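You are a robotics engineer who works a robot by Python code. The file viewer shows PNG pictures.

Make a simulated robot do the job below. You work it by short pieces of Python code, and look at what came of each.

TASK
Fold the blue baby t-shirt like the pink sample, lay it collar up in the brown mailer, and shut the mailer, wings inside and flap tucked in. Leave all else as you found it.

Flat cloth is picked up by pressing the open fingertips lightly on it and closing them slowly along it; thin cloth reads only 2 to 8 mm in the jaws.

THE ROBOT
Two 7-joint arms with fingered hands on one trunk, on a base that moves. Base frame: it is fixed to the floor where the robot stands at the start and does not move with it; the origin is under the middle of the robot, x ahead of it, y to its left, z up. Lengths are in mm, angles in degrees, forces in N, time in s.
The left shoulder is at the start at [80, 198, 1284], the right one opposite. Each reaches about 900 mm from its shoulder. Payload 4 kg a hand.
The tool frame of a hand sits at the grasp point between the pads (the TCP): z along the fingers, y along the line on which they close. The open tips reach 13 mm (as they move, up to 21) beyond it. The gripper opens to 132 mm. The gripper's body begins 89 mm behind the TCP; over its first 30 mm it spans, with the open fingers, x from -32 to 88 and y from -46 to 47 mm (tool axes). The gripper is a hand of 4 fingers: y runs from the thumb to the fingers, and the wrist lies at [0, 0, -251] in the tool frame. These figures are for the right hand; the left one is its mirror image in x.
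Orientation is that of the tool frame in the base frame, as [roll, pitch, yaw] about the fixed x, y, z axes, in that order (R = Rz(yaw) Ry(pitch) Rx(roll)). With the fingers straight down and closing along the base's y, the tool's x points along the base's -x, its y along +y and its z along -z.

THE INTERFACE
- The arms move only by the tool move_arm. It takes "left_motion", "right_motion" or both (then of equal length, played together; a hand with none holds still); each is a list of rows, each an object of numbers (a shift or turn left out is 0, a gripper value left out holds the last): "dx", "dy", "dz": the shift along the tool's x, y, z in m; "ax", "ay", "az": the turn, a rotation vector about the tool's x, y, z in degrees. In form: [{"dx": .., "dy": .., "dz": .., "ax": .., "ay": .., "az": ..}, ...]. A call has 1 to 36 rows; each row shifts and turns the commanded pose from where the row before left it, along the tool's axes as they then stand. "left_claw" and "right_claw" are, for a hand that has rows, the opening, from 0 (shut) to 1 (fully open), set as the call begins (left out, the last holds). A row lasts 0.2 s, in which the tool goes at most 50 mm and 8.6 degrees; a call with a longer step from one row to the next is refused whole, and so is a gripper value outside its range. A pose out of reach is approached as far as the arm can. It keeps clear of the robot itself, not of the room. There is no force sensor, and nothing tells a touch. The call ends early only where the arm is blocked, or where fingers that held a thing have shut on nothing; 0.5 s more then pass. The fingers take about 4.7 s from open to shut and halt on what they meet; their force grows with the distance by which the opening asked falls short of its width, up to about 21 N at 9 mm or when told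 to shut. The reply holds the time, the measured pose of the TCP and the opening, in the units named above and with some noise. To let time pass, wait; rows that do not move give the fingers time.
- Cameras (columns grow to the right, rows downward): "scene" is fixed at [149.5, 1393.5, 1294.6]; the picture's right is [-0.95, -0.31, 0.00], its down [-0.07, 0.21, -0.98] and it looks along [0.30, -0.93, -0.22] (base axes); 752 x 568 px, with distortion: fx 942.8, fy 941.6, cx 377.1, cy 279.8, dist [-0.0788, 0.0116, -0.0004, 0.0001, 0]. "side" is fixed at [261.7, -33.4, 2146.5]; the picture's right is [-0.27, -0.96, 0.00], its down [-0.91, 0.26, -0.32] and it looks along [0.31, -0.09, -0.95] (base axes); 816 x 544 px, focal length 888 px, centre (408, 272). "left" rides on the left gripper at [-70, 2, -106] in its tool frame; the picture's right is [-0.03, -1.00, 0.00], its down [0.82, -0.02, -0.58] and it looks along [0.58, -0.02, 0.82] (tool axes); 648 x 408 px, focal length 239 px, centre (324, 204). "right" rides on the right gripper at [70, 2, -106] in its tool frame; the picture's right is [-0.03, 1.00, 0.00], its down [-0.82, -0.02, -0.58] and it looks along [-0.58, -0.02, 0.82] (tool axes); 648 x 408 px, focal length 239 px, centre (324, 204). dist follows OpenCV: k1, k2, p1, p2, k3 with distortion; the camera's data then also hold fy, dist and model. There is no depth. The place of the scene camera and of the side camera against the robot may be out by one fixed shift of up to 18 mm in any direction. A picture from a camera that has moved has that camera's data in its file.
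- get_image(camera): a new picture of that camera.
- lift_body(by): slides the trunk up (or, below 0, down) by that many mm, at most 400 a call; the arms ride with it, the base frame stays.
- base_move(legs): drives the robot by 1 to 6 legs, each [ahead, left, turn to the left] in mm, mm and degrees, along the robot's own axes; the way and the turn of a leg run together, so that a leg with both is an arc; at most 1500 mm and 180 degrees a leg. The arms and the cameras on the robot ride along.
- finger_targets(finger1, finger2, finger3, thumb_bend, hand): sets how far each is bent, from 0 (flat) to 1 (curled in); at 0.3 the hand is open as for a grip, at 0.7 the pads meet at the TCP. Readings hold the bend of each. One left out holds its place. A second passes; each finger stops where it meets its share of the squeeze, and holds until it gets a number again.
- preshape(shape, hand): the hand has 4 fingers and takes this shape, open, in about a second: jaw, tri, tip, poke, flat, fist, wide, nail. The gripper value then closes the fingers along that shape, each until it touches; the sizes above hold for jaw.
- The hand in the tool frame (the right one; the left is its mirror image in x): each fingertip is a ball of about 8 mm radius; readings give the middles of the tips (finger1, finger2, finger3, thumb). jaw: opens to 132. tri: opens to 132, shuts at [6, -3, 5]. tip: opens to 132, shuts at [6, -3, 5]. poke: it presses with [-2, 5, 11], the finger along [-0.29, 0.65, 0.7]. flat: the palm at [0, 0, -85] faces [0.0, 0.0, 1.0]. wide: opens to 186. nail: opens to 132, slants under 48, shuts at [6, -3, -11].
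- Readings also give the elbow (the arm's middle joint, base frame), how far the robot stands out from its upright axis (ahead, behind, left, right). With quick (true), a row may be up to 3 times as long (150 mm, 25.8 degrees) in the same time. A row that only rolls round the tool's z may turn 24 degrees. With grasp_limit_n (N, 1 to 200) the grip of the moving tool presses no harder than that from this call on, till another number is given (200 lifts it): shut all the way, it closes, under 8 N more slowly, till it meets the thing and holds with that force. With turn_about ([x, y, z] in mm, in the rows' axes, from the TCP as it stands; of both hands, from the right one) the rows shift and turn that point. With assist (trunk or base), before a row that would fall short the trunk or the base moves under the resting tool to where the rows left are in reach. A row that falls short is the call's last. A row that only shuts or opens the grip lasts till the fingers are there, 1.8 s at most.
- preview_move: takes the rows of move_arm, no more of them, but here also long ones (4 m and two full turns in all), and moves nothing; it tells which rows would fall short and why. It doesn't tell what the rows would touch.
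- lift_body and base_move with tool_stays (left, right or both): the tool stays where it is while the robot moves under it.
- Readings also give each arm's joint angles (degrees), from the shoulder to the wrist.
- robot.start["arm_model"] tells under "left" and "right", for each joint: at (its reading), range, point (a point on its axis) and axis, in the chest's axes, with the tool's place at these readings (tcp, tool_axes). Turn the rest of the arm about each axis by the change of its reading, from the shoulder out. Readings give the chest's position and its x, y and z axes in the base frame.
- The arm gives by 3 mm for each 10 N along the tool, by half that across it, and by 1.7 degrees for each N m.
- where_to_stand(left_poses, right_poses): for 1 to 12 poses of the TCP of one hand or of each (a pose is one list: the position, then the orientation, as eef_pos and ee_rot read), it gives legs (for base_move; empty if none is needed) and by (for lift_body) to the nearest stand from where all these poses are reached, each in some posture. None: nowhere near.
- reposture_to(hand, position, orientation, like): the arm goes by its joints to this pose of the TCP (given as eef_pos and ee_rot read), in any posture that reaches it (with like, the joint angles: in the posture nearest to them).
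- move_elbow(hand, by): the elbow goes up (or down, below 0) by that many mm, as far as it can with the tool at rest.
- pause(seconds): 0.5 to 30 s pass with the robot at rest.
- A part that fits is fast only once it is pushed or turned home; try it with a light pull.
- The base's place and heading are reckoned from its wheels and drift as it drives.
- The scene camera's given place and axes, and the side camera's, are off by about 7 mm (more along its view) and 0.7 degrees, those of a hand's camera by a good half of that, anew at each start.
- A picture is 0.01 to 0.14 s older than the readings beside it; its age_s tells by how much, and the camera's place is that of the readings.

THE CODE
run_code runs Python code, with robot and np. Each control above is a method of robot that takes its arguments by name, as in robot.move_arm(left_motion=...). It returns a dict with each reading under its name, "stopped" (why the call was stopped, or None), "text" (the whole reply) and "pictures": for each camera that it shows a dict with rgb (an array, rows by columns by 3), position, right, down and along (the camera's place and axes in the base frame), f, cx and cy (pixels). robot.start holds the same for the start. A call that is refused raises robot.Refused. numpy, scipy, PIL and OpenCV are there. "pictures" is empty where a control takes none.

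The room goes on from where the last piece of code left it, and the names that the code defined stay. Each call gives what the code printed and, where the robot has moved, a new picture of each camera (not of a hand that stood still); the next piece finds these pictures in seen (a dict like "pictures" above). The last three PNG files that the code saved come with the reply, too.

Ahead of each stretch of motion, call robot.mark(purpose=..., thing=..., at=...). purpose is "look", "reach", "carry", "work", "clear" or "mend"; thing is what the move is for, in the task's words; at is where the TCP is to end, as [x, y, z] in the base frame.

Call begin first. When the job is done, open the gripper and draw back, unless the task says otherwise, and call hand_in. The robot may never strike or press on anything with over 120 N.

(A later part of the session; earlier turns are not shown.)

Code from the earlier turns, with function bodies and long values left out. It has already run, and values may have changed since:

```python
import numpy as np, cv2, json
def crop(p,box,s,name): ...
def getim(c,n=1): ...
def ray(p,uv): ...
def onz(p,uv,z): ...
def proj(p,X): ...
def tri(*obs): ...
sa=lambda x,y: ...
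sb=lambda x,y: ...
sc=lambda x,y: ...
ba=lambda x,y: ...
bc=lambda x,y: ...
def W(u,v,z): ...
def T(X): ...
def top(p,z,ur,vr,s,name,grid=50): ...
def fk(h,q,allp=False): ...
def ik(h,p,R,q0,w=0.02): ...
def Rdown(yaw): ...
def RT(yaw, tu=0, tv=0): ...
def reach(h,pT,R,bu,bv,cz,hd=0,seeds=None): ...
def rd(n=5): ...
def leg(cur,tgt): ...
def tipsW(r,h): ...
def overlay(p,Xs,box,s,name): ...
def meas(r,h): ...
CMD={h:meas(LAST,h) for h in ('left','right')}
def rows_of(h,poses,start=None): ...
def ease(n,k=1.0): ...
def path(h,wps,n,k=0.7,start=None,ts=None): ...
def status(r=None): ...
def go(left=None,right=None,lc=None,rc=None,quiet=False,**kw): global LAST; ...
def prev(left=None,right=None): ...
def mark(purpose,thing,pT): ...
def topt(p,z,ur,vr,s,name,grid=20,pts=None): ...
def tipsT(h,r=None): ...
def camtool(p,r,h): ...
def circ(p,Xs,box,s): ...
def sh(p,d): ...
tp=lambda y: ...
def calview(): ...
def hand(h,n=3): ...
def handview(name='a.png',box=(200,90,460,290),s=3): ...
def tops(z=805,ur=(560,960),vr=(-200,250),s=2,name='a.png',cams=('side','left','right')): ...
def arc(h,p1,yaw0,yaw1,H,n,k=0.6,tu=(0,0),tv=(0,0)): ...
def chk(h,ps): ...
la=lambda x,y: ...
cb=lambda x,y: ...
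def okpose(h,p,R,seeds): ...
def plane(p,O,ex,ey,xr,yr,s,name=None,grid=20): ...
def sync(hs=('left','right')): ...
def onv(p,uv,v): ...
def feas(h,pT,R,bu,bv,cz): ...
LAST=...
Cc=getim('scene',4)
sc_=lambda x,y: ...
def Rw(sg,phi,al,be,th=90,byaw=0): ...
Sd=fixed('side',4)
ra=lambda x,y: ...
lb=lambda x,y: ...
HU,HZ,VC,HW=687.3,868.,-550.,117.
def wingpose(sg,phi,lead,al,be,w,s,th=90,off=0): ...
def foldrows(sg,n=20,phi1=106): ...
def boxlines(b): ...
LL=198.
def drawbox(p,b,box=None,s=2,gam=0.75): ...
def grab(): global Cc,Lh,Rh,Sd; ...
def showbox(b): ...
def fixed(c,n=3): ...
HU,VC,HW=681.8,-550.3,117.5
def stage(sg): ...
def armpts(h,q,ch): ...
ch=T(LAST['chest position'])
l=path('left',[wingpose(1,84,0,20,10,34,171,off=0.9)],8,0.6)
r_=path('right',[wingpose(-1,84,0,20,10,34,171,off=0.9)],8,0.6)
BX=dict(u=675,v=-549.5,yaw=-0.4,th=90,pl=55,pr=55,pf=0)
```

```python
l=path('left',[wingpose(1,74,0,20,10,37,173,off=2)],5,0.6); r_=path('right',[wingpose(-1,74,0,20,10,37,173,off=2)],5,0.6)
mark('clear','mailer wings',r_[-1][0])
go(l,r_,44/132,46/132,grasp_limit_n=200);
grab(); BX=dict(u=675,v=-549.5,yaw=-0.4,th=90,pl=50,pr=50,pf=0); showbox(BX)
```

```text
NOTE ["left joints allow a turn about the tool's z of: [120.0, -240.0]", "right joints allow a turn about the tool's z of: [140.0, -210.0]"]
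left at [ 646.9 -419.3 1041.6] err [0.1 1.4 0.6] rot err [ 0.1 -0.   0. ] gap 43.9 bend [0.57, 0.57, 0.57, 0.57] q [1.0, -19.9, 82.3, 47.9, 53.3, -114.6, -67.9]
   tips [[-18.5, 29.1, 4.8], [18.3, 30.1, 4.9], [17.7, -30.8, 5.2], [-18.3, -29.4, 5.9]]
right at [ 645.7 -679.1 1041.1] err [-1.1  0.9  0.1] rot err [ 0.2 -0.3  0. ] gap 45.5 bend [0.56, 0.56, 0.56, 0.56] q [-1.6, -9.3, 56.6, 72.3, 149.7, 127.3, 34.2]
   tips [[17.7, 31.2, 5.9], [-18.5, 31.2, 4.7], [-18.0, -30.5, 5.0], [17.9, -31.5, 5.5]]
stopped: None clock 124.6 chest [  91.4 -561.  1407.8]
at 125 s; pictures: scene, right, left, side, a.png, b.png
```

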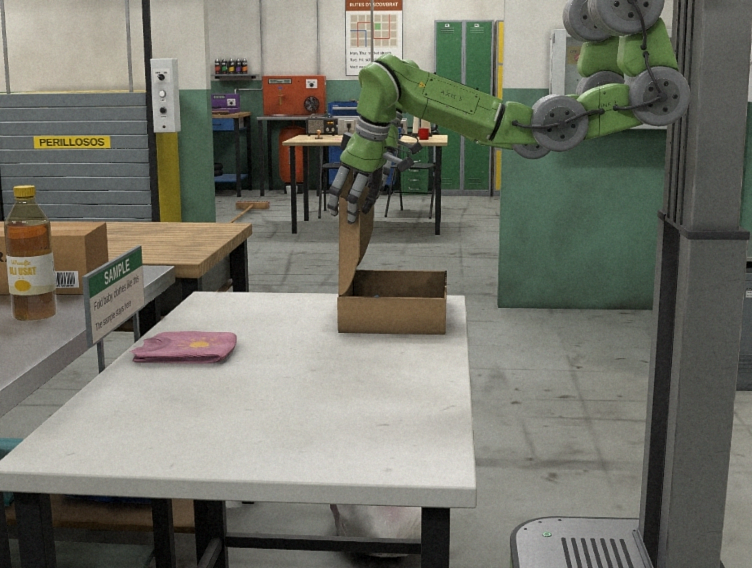

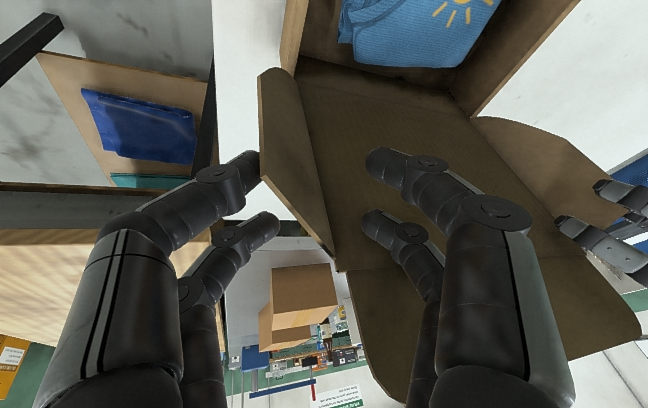

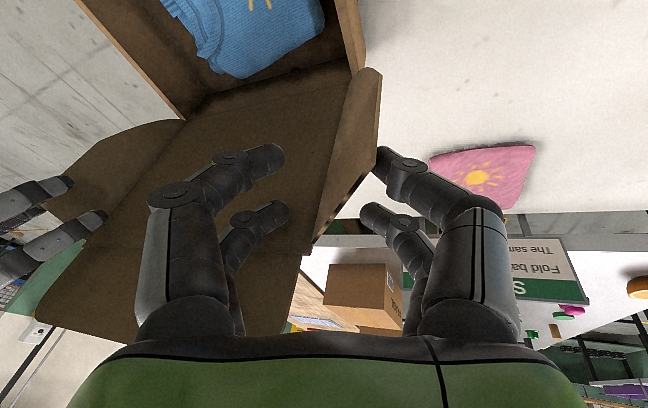

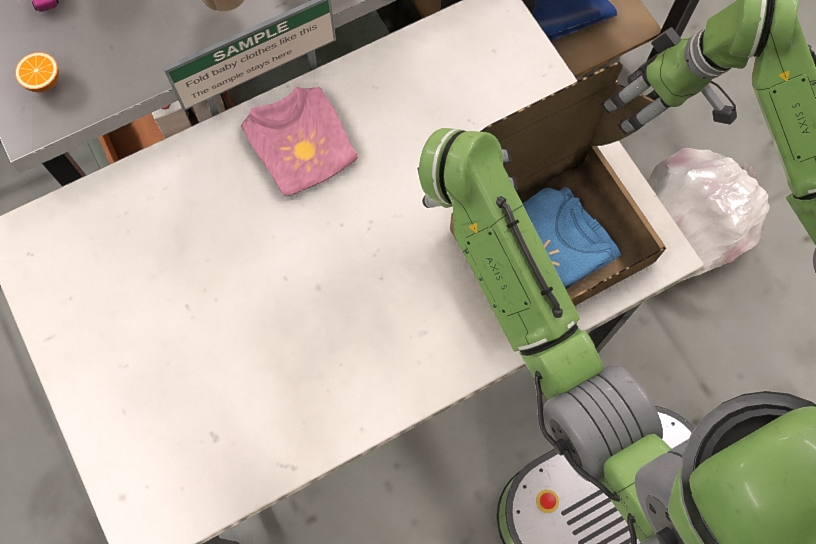

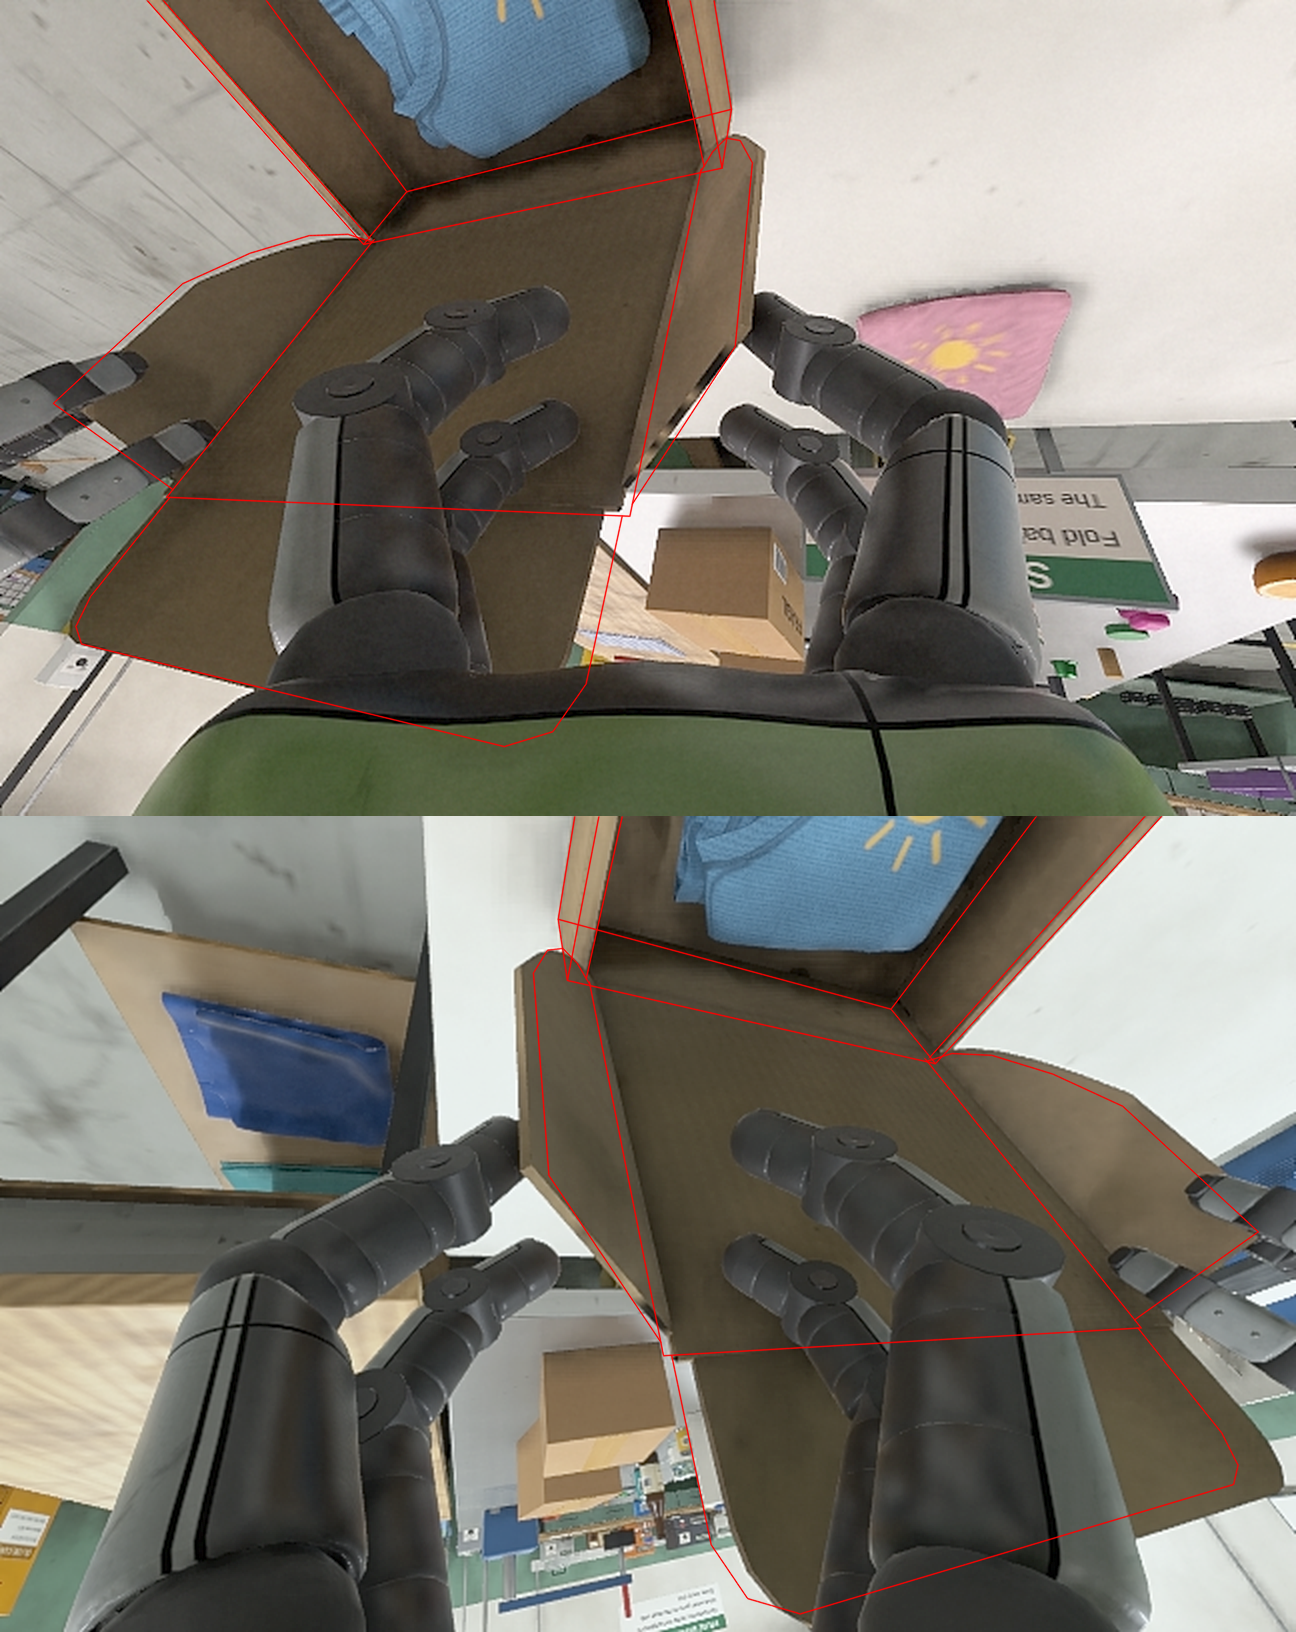

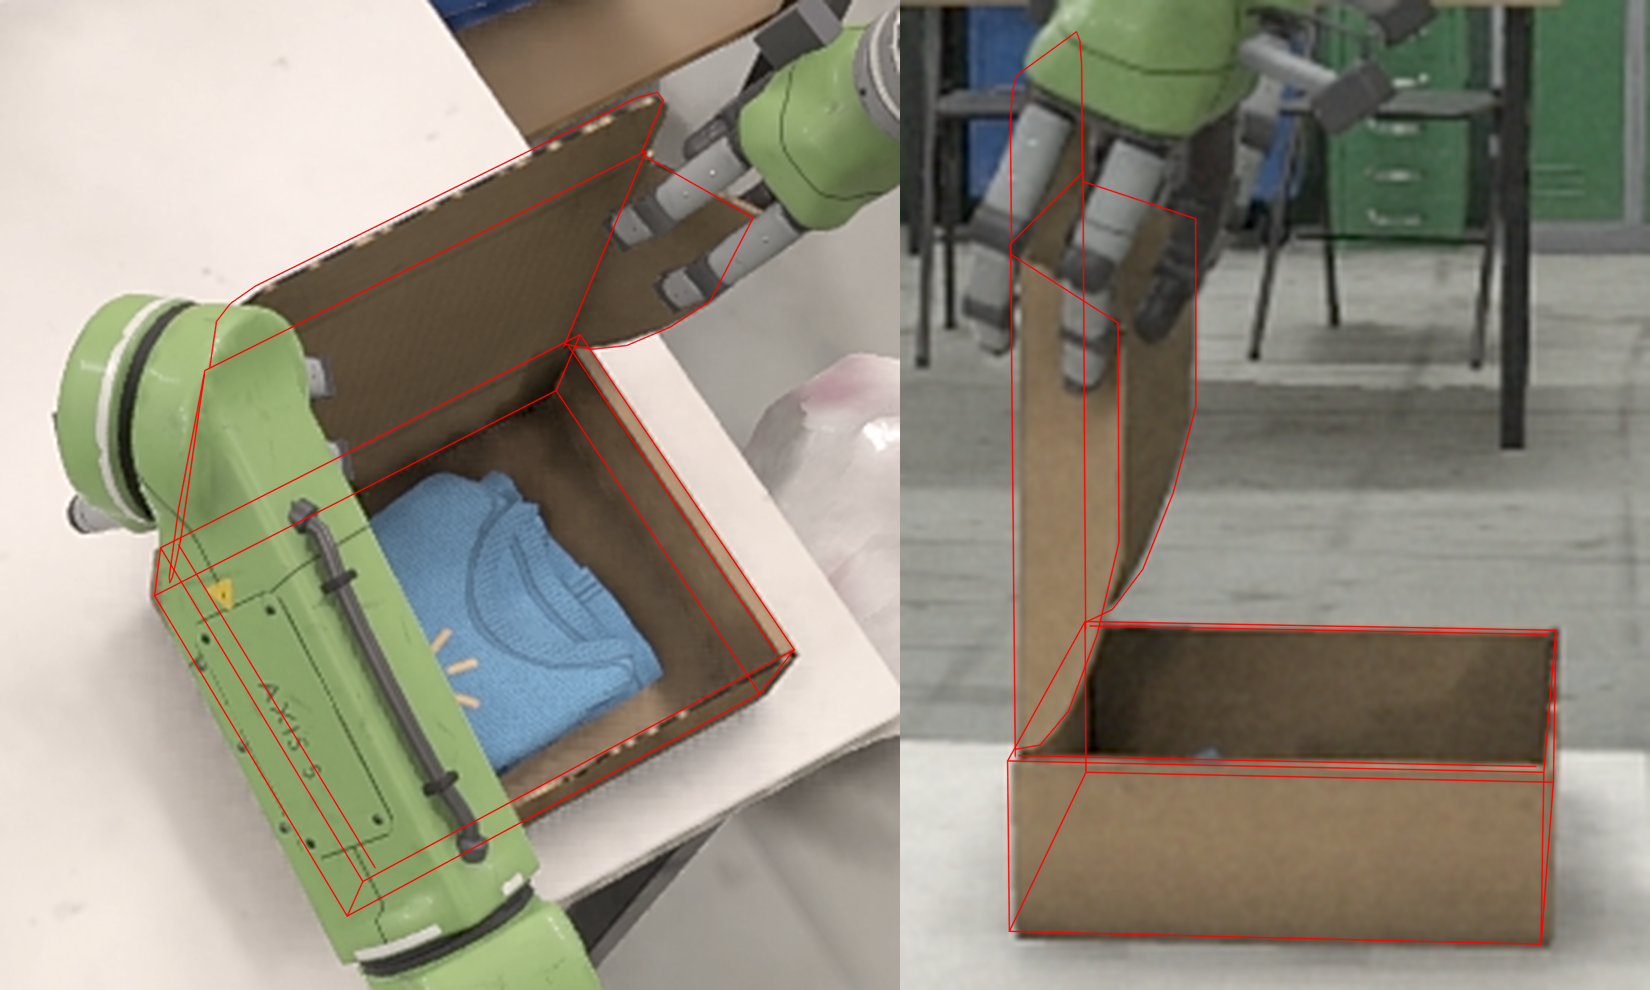

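```python
HU,VC=674.0,-549.7
def tcp_for(tip,R,off): return np.array(tip,float)-R@np.array(off,float)
Rf=RT(90,-10); G=66
# right hand, yaw 90: tool +y points toward me, so the front tips are at +y
pr=tcp_for((HU+3,-560,1127+8+16),Rf,(0,G/2+8,5))
p0,R0_=CMD['right']; pL,RL=CMD['left']
r_=path('right',[(p0+[3,-7,8],R0_),(p0+[-6,-6,75],Rw(-1,62,16,6)),((660,-640,1168),Rw(-1,35,12,0)),(pr,Rf)],20,0.5,ts=[0.12,0.36,0.62,1])
pl=np.array([648,-348,1012.])
l=path('left',[(pL+[3,7,8],RL),(pL+[0,12,44],Rw(1,64,24,8)),((645,-352,1072),Rw(1,28,44,3)),(pl,Rw(1,0,60,0))],20,0.4,ts=[0.1,0.26,0.64,1])
chk('right',r_); chk('left',l); print(pr); t=prev(l,r_)
def tipclear(h,ps,gap):
    for p,R in ps[::2]: print(h,[tuple(np.round(p+R@np.array([x,y*(gap/2+8),5])).astype(int)) for x in(18,-18) for y in(1,-1)])
tipclear('right',r_,60)
```

```text
right 20 max step 20.6 max turn 6.4
left 20 max step 15.1 max turn 6.1
[ 716.5 -560.  1163. ]
preview: every row is in reach
left fingertips at the last pose, as now bent (base frame): [[680.0, -191.0, 994.0], [684.0, -209.0, 1025.0], [742.0, -195.0, 1026.0], [738.0, -177.0, 994.0]]
right fingertips at the last pose, as now bent (base frame): [[801.0, -404.0, 1152.0], [793.0, -369.0, 1153.0], [852.0, -355.0, 1164.0], [860.0, -390.0, 1164.0]]
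right [(np.int64(621), np.int64(-650), np.int64(1037)), (np.int64(646), np.int64(-721), np.int64(1025)), (np.int64(653), np.int64(-641), np.int64(1049)), (np.int64(678), np.int64(-712), np.int64(1037))]
right [(np.int64(622), np.int64(-655), np.int64(1043)), (np.int64(647), np.int64(-725), np.int64(1031)), (np.int64(655), np.int64(-645), np.int64(1055)), (np.int64(680), np.int64(-716), np.int64(1043))]
right [(np.int64(618), np.int64(-657), np.int64(1062)), (np.int64(647), np.int64(-726), np.int64(1051)), (np.int64(650), np.int64(-645), np.int64(1073)), (np.int64(679), np.int64(-714), np.int64(1062))]
right [(np.int64(610), np.int64(-659), np.int64(1098)), (np.int64(645), np.int64(-726), np.int64(1090)), (np.int64(641), np.int64(-644), np.int64(1109)), (np.int64(676), np.int64(-711), np.int64(1100))]
right [(np.int64(607), np.int64(-658), np.int64(1129)), (np.int64(653), np.int64(-718), np.int64(1124)), (np.int64(635), np.int64(-637), np.int64(1138)), (np.int64(681), np.int64(-698), np.int64(1133))]
right [(np.int64(615), np.int64(-640), np.int64(1156)), (np.int64(672), np.int64(-689), np.int64(1154)), (np.int64(638), np.int64(-613), np.int64(1164)), (np.int64(695), np.int64(-663), np.int64(1162))]
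right [(np.int64(626), np.int64(-624), np.int64(1158)), (np.int64(692), np.int64(-661), np.int64(1161)), (np.int64(643), np.int64(-593), np.int64(1165)), (np.int64(709), np.int64(-630), np.int64(1168))]
right [(np.int64(641), np.int64(-609), np.int64(1157)), (np.int64(713), np.int64(-633), np.int64(1164)), (np.int64(652), np.int64(-575), np.int64(1161)), (np.int64(724), np.int64(-600), np.int64(1168))]
right [(np.int64(658), np.int64(-595), np.int64(1155)), (np.int64(732), np.int64(-608), np.int64(1165)), (np.int64(664), np.int64(-559), np.int64(1157)), (np.int64(738), np.int64(-572), np.int64(1168))]
right [(np.int64(674), np.int64(-583), np.int64(1153)), (np.int64(749), np.int64(-586), np.int64(1165)), (np.int64(675), np.int64(-547), np.int64(1153)), (np.int64(750), np.int64(-550), np.int64(1166))]
at 125 s; pictures: scene, side
```

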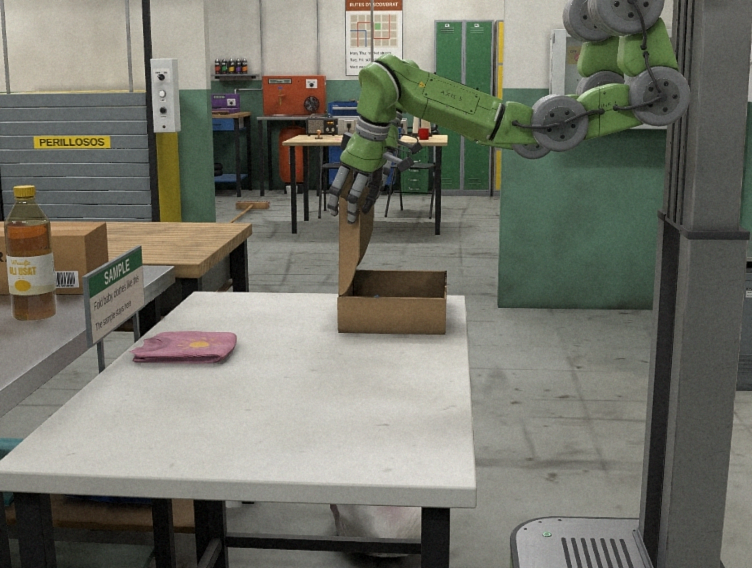

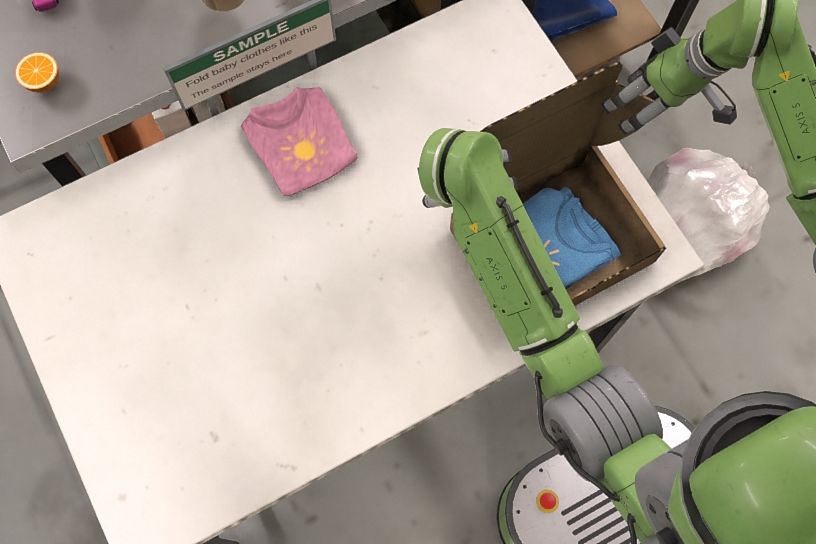

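```python
import inspect
status()
grab()
from PIL import Image
Image.fromarray(Cc['rgb']).save('c.png')
Image.fromarray(Sd['rgb']).save('s.png')
print(len(l),len(r_),pr,pl)
```

```text
left at [ 646.9 -419.3 1041.6] err [0.1 1.4 0.6] rot err [ 0.1 -0.   0. ] gap 43.9 bend [0.57, 0.57, 0.57, 0.57] q [1.0, -19.9, 82.3, 47.9, 53.3, -114.6, -67.9]
   tips [[-18.5, 29.1, 4.8], [18.3, 30.1, 4.9], [17.7, -30.8, 5.2], [-18.3, -29.4, 5.9]]
right at [ 645.7 -679.1 1041.1] err [-1.1  0.9  0.1] rot err [ 0.2 -0.3  0. ] gap 45.5 bend [0.56, 0.56, 0.56, 0.56] q [-1.6, -9.3, 56.6, 72.3, 149.7, 127.3, 34.2]
   tips [[17.7, 31.2, 5.9], [-18.5, 31.2, 4.7], [-18.0, -30.5, 5.0], [17.9, -31.5, 5.5]]
stopped: None clock 124.6 chest [  91.4 -561.  1407.8]
20 20 [ 716.5 -560.  1163. ] [ 648. -348. 1012.]
at 125 s; pictures: c.png, s.png
```

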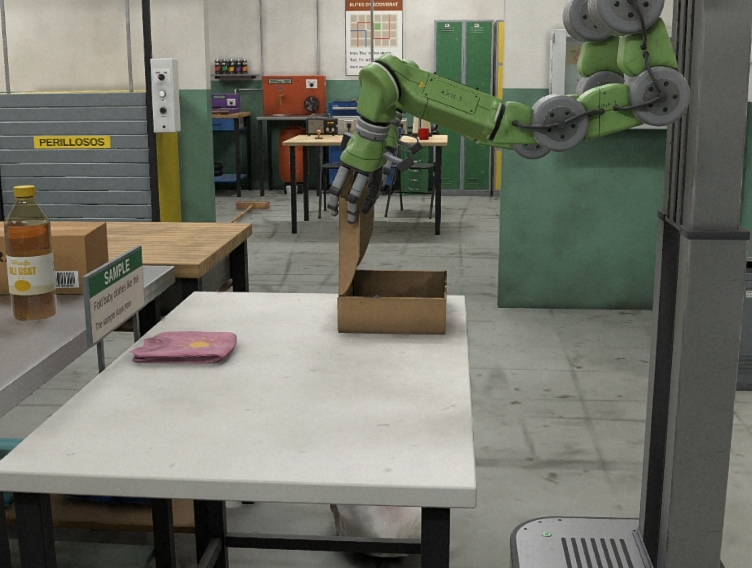

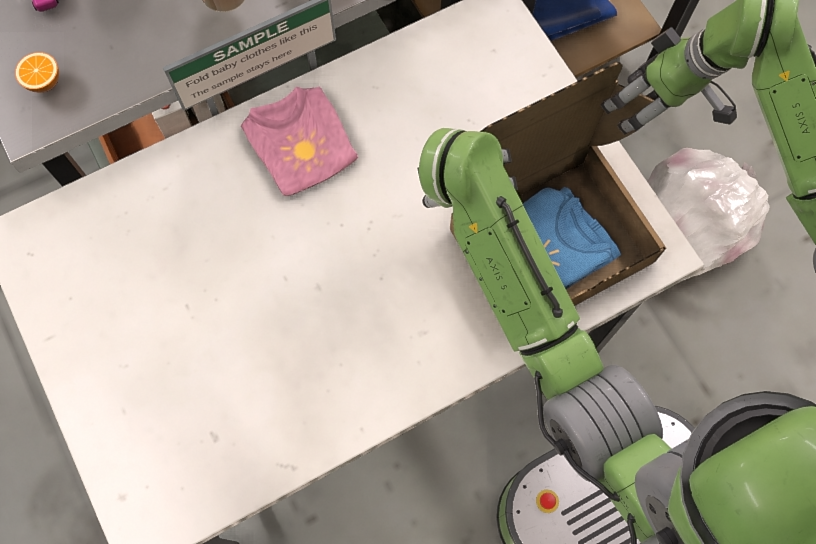

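```python
np.set_printoptions(precision=1,suppress=True)
for i,((p,R),(q,S)) in enumerate(zip(l,r_)):
    print(i,p,np.round(R[:,2],2)*100,np.round(R[:,1],2)*100,'|',q,np.round(S[:,2],2)*100,np.round(S[:,1],2)*100)
print(Rf, G, HU,VC,HZ,LL,HW)
showbox(dict(u=HU,v=VC,yaw=-0.4,th=90,pl=45,pr=45,pf=0))
```

```text
0 [ 648.3 -418.  1042.6] [ 28. -26. -93.] [-33. -93.  16.] | [ 648.  -682.2 1041.6] [ 28.  26. -93.] [-33.  93.  16.]
1 [ 649.5 -415.2 1045.9] [ 28. -26. -93.] [-33. -93.  16.] | [ 649.1 -684.9 1043.8] [ 28.  26. -93.] [-33.  93.  16.]
2 [ 649.7 -413.1 1051.2] [ 28. -26. -92.] [-34. -93.  16.] | [ 649.7 -686.8 1047.5] [ 28.  26. -93.] [-33.  93.  16.]
3 [ 648.9 -411.7 1063.6] [ 29. -28. -92.] [-39. -91.  15.] | [ 649.3 -686.9 1053.8] [ 26.  26. -93.] [-35.  92.  15.]
4 [ 647.6 -410.4 1078.5] [ 29. -29. -91.] [-44. -89.  14.] | [ 647.3 -686.8 1066.7] [ 25.  25. -94.] [-39.  91.  14.]
5 [ 646.7 -408.3 1085. ] [ 30. -31. -90.] [-49. -86.  13.] | [ 644.3 -686.6 1084.6] [ 23.  24. -94.] [-42.  90.  13.]
6 [ 646.3 -402.7 1084.5] [ 31. -36. -88.] [-57. -81.  13.] | [ 641.6 -686.2 1103.8] [ 21.  23. -95.] [-46.  88.  11.]
7 [ 645.9 -393.  1083.4] [ 32. -41. -85.] [-65. -75.  12.] | [ 640.9 -685.5 1119.9] [ 19.  22. -96.] [-52.  85.   9.]
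8 [ 645.6 -381.1 1081.6] [ 32. -47. -82.] [-72. -69.  11.] | [ 643.3 -678.9 1136.1] [ 17.  21. -96.] [-60.  79.   7.]
9 [ 645.3 -369.  1079.2] [ 32. -52. -79.] [-78. -62.   9.] | [ 648.1 -666.7 1152. ] [ 15.  20. -97.] [-68.  73.   4.]
10 [ 645.1 -358.9 1076.3] [ 30. -57. -76.] [-84. -54.   7.] | [ 654.2 -652.4 1163.8] [ 13.  18. -97.] [-76.  65.   2.]
11 [ 645.  -352.8 1073.2] [ 29. -62. -73.] [-88. -47.   5.] | [ 660.4 -639.2 1168. ] [ 12.  17. -98.] [-82.  57.  -0.]
12 [ 645.  -351.3 1069.3] [ 26. -67. -70.] [-92. -39.   4.] | [ 666.8 -627.5 1168. ] [ 12.  14. -98.] [-87.  49.  -4.]
13 [ 645.2 -350.3 1063.2] [ 22. -71. -67.] [-94. -33.   4.] | [ 674.  -615.9 1167.8] [ 13.  11. -99.] [-91.  41.  -7.]
14 [ 645.6 -349.5 1055.3] [ 18. -75. -63.] [-96. -26.   4.] | [ 681.7 -604.6 1167.5] [ 13.   9. -99.] [-94.  32. -10.]
15 [ 646.  -348.9 1046.5] [ 14. -79. -60.] [-98. -20.   3.] | [ 689.6 -593.8 1166.9] [ 14.   6. -99.] [-96.  25. -12.]
16 [ 646.5 -348.4 1037.2] [ 10. -81. -57.] [-99. -14.   3.] | [ 697.3 -583.7 1166.1] [ 15.   4. -99.] [-98.  17. -14.]
17 [ 647.  -348.2 1028.1] [  6. -84. -55.] [-100.   -9.    2.] | [ 704.6 -574.5 1165.1] [ 16.   3. -99.] [-98.  10. -15.]
18 [ 647.5 -348.  1019.5] [  3. -85. -52.] [-100.   -4.    1.] | [ 711.1 -566.6 1164.1] [ 17.   1. -99.] [-99.   5. -17.]
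19 [ 648. -348. 1012.] [ -0. -87. -50.] [-100.    0.   -0.] | [ 716.5 -560.  1163. ] [ 17.  -0. -98.] [-98.   0. -17.]
[[-0.  -1.   0.2]
 [-1.   0.   0. ]
 [-0.  -0.2 -1. ]] 66 674.0 -549.7 868.0 198.0 117.5
at 125 s; pictures: a.png, b.png
```

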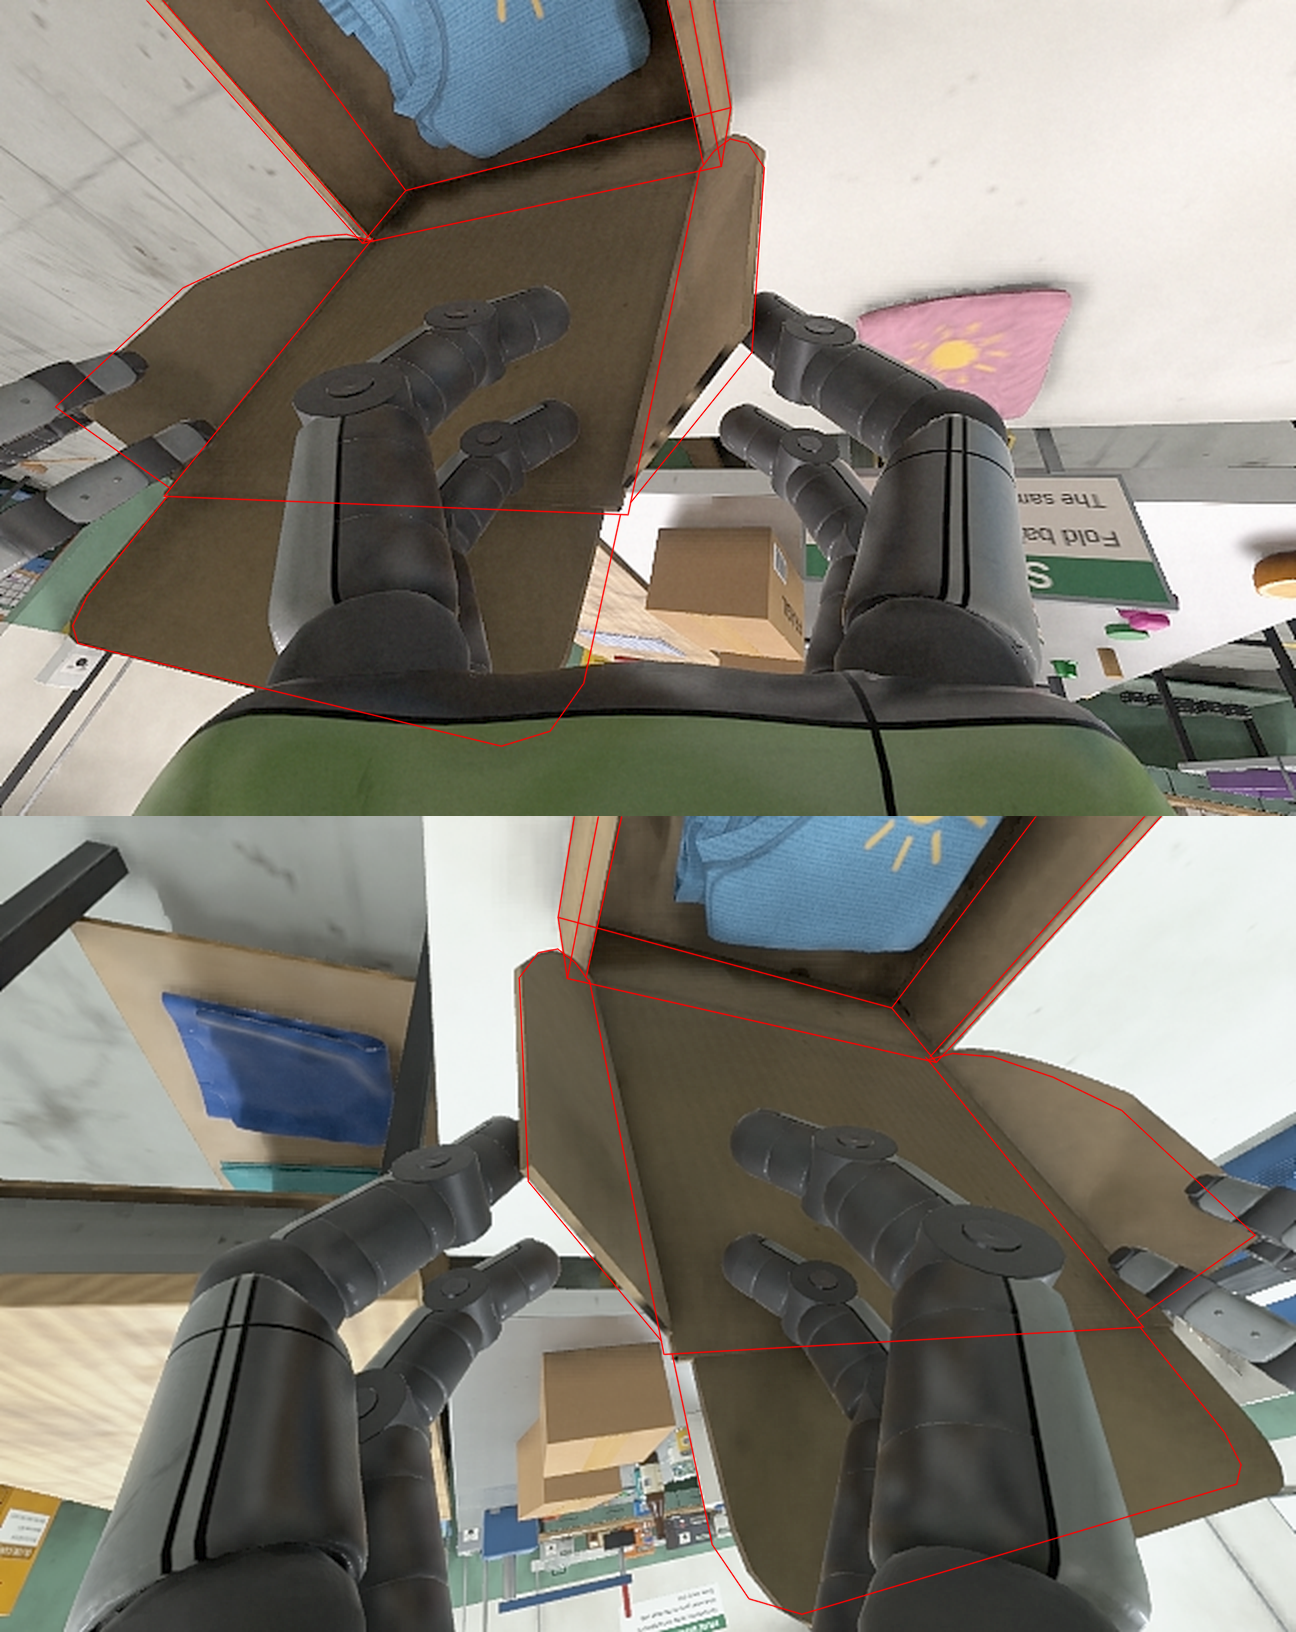

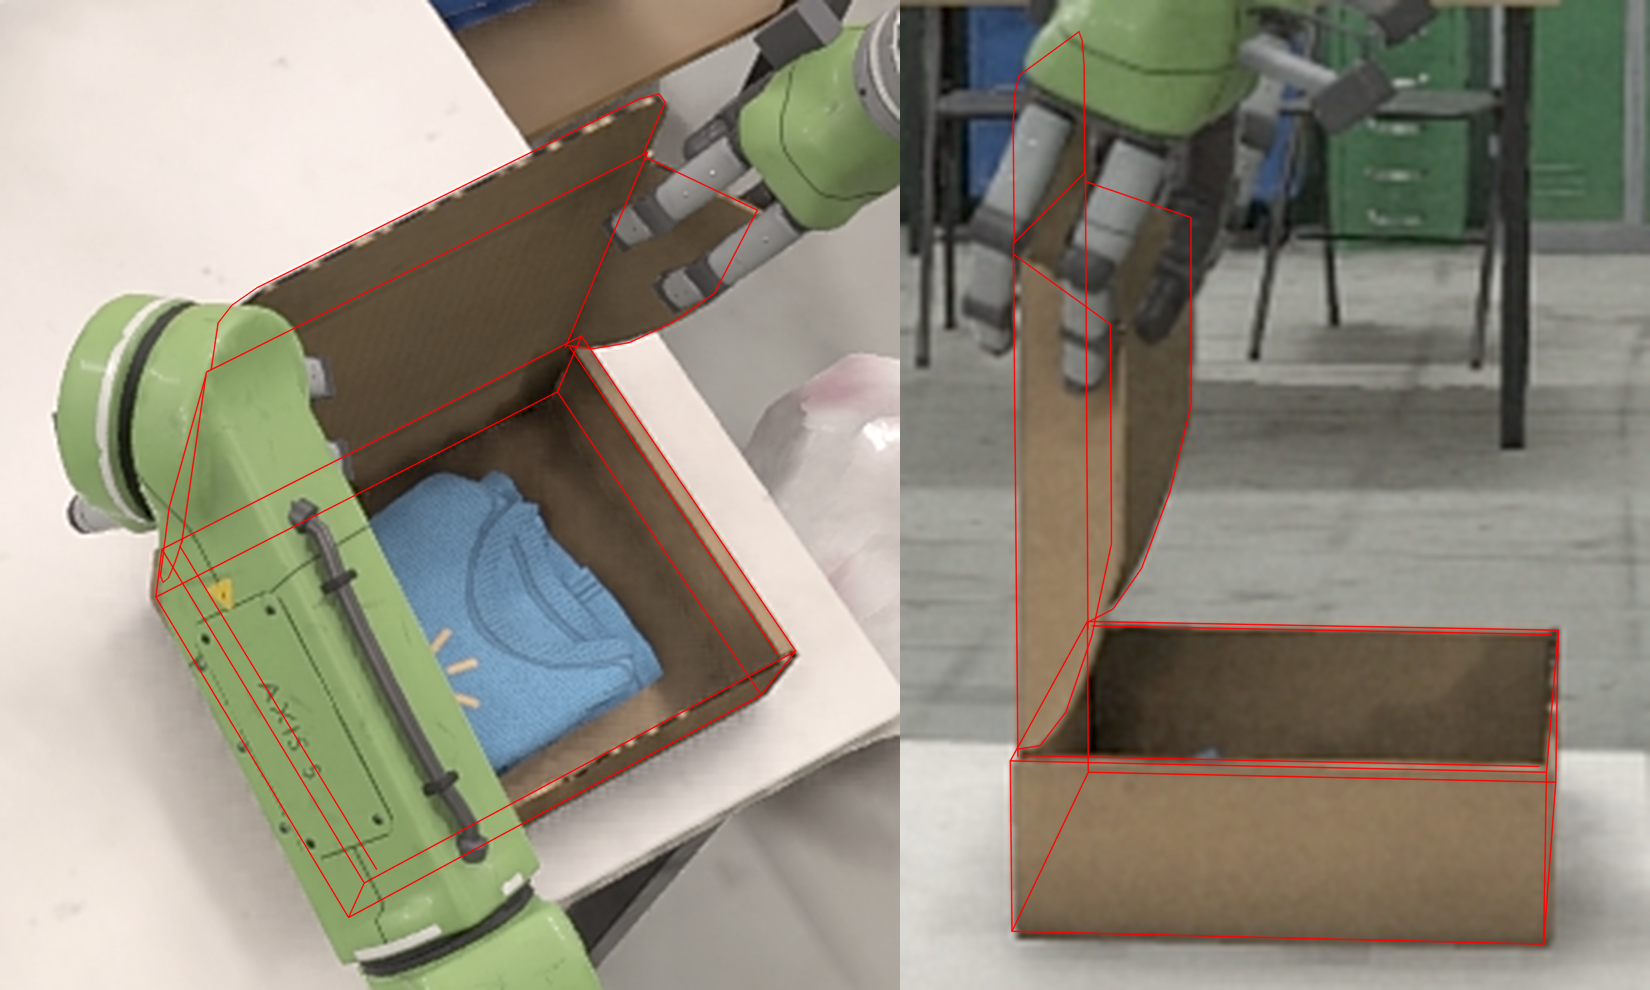

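```python
chk('left',l); chk('right',r_)
mark('reach','mailer flap',pr)
r=go(l,r_,lc=0.0,rc=G/132)
grab()
showbox(dict(u=HU,v=VC,yaw=-0.4,th=90,pl=45,pr=45,pf=0))
print(tipsT('right'))
```

```text
left 20 max step 15.1 max turn 6.1
right 20 max step 20.6 max turn 6.4
NOTE ["left joints allow a turn about the tool's z of: [40.0, -330.0]", "right joints allow a turn about the tool's z of: [220.0, -150.0]"]
left at [ 648.6 -346.9 1012. ] err [0.6 1.1 0. ] rot err [-0.1 -0.1  0.2] gap 0.0 bend [0.71, 0.71, 0.71, 0.69] q [25.8, 22.8, 41.0, 19.1, 108.1, -138.6, -147.2]
   tips [[-17.5, 5.1, 5.3], [18.0, 5.9, 5.7], [17.9, -6.4, 5.0], [-17.5, -8.1, 4.9]]
right at [ 716.5 -559.9 1163.4] err [0.  0.1 0.4] rot err [-0.1 -0.1 -0.1] gap 65.3 bend [0.5, 0.5, 0.5, 0.5] q [-21.4, 29.0, 65.3, 21.7, 125.4, 135.4, -30.4]
   tips [[17.2, 40.4, 5.7], [-18.6, 40.6, 5.2], [-18.1, -41.2, 5.3], [18.0, -41.7, 5.1]]
stopped: None clock 129.9 chest [  93.1 -559.4 1409.3]
[[ 677.7 -577.  1150.7]
 [ 677.5 -541.2 1151.1]
 [ 758.  -541.8 1165.4]
 [ 758.4 -577.9 1165.7]]
at 130 s; pictures: scene, right, left, side, a.png, b.png
```

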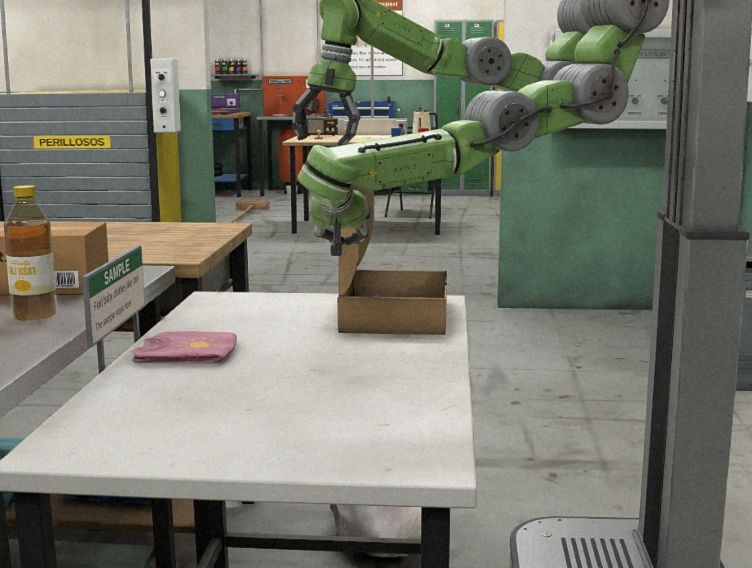

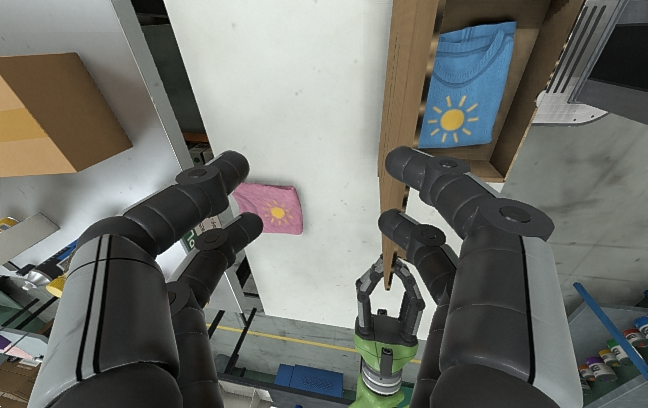

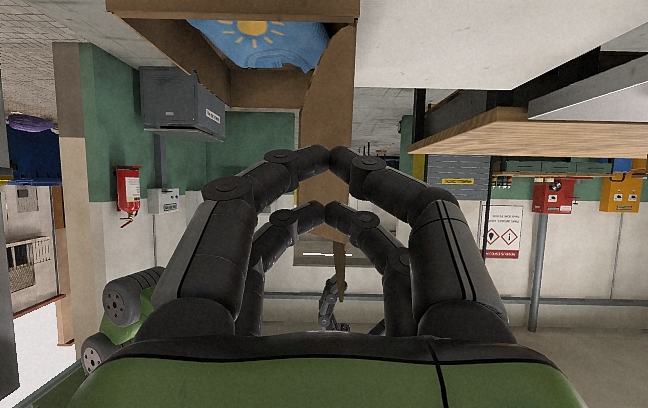

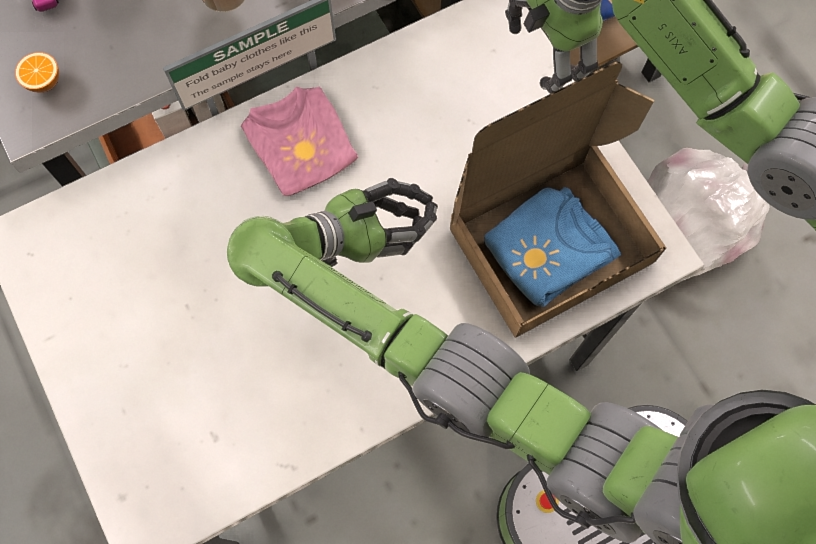

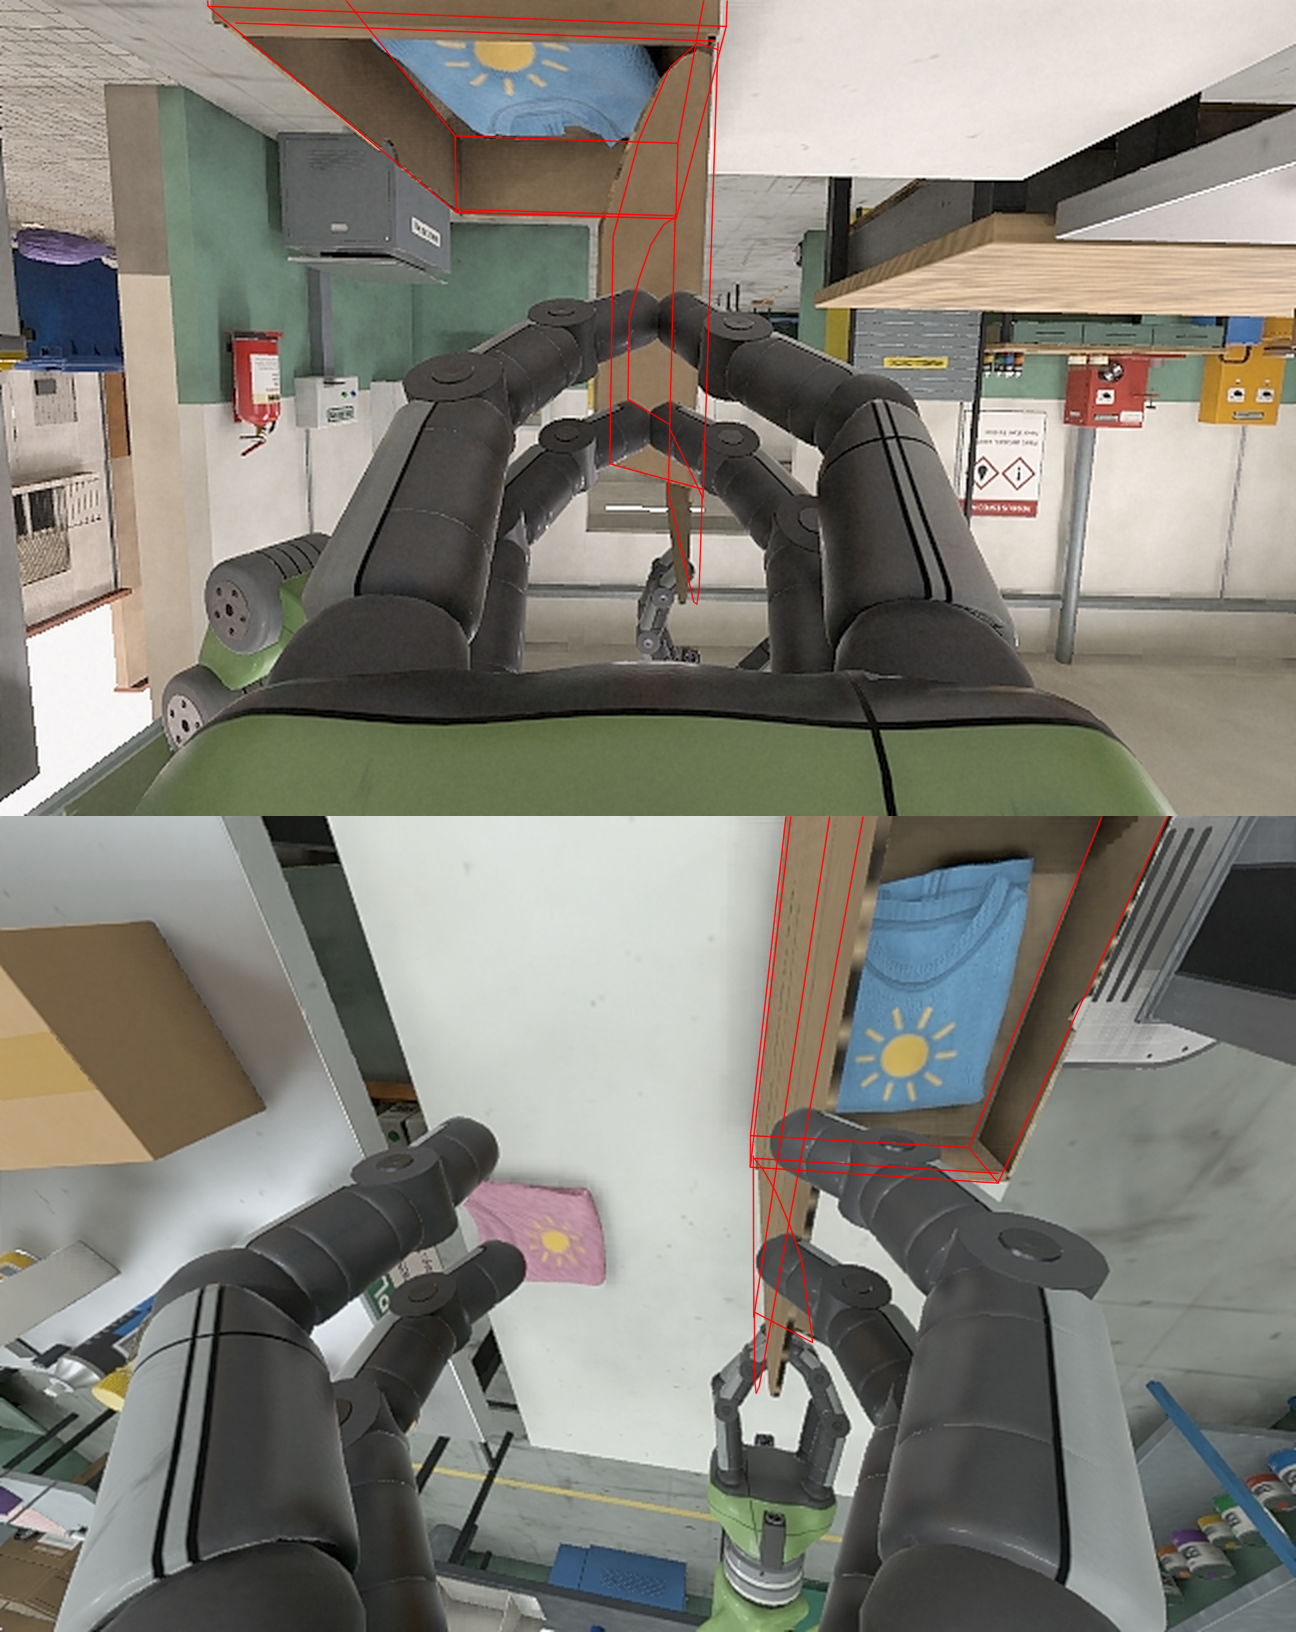

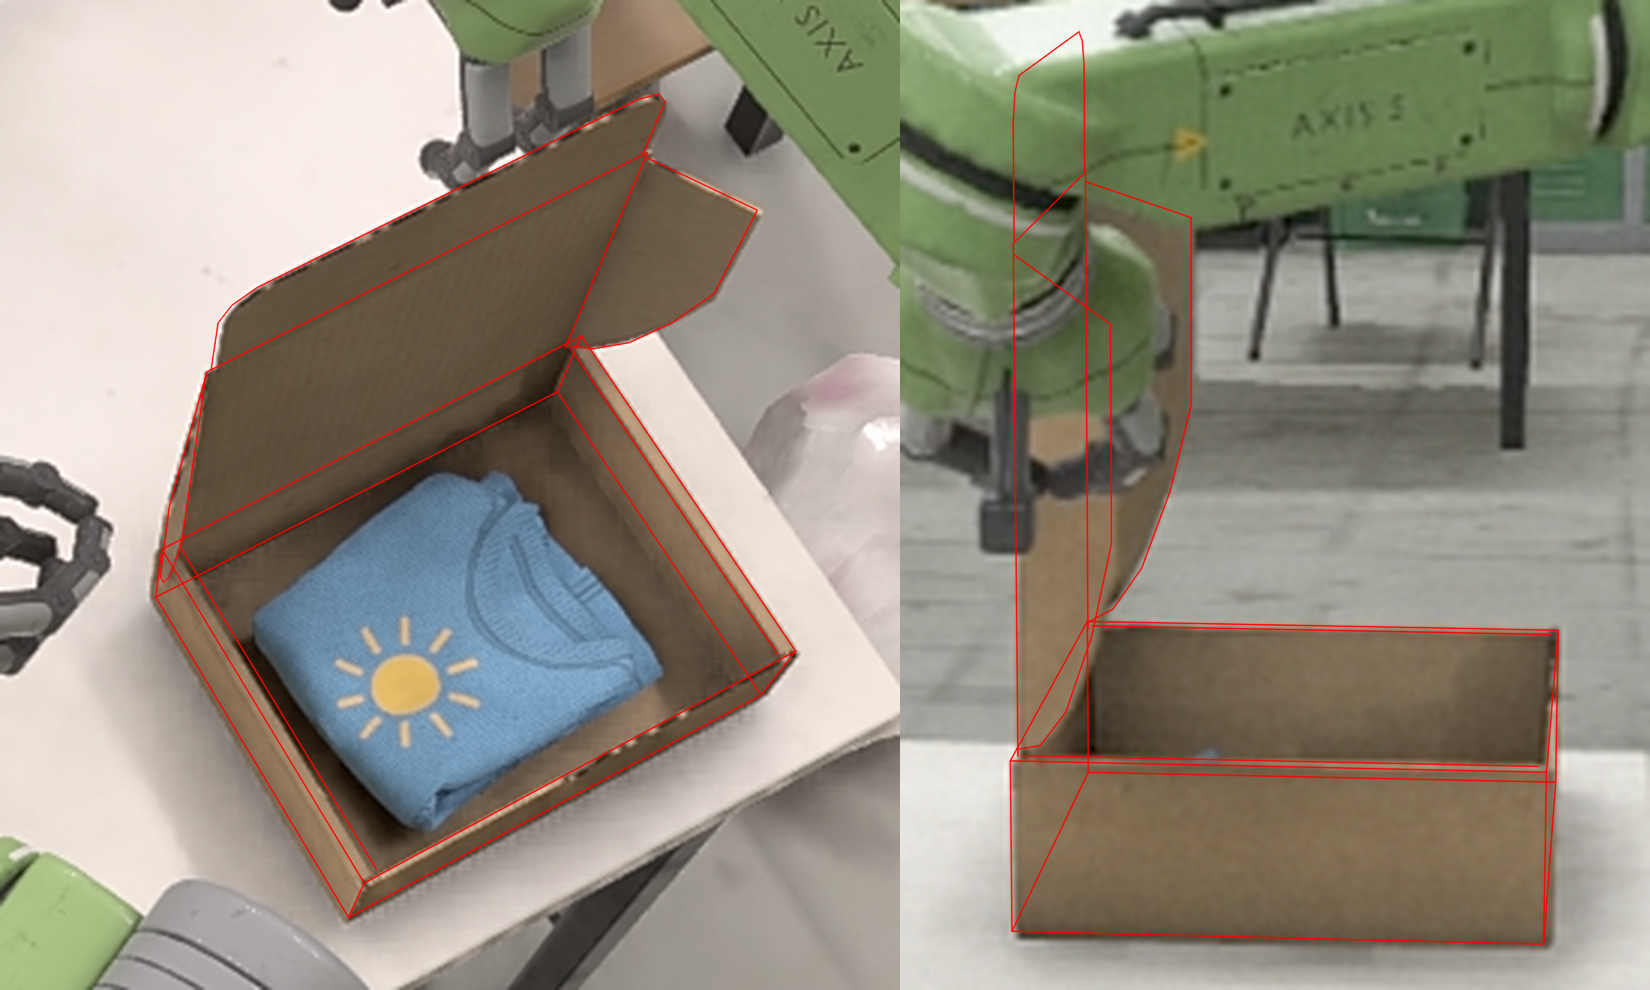

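```python
Rh=hand('right',5); Lh=hand('left',5)
crop(Rh,(340,0,480,310),5,'a.png'); crop(Lh,(290,200,390,330),8,'b.png')
print(T(Rh['position']),T(Lh['position']))
```

```text
[ 694.7 -629.8 1261.2] [ 645.1 -215.8 1004.6]
at 130 s; pictures: a.png, b.png
```

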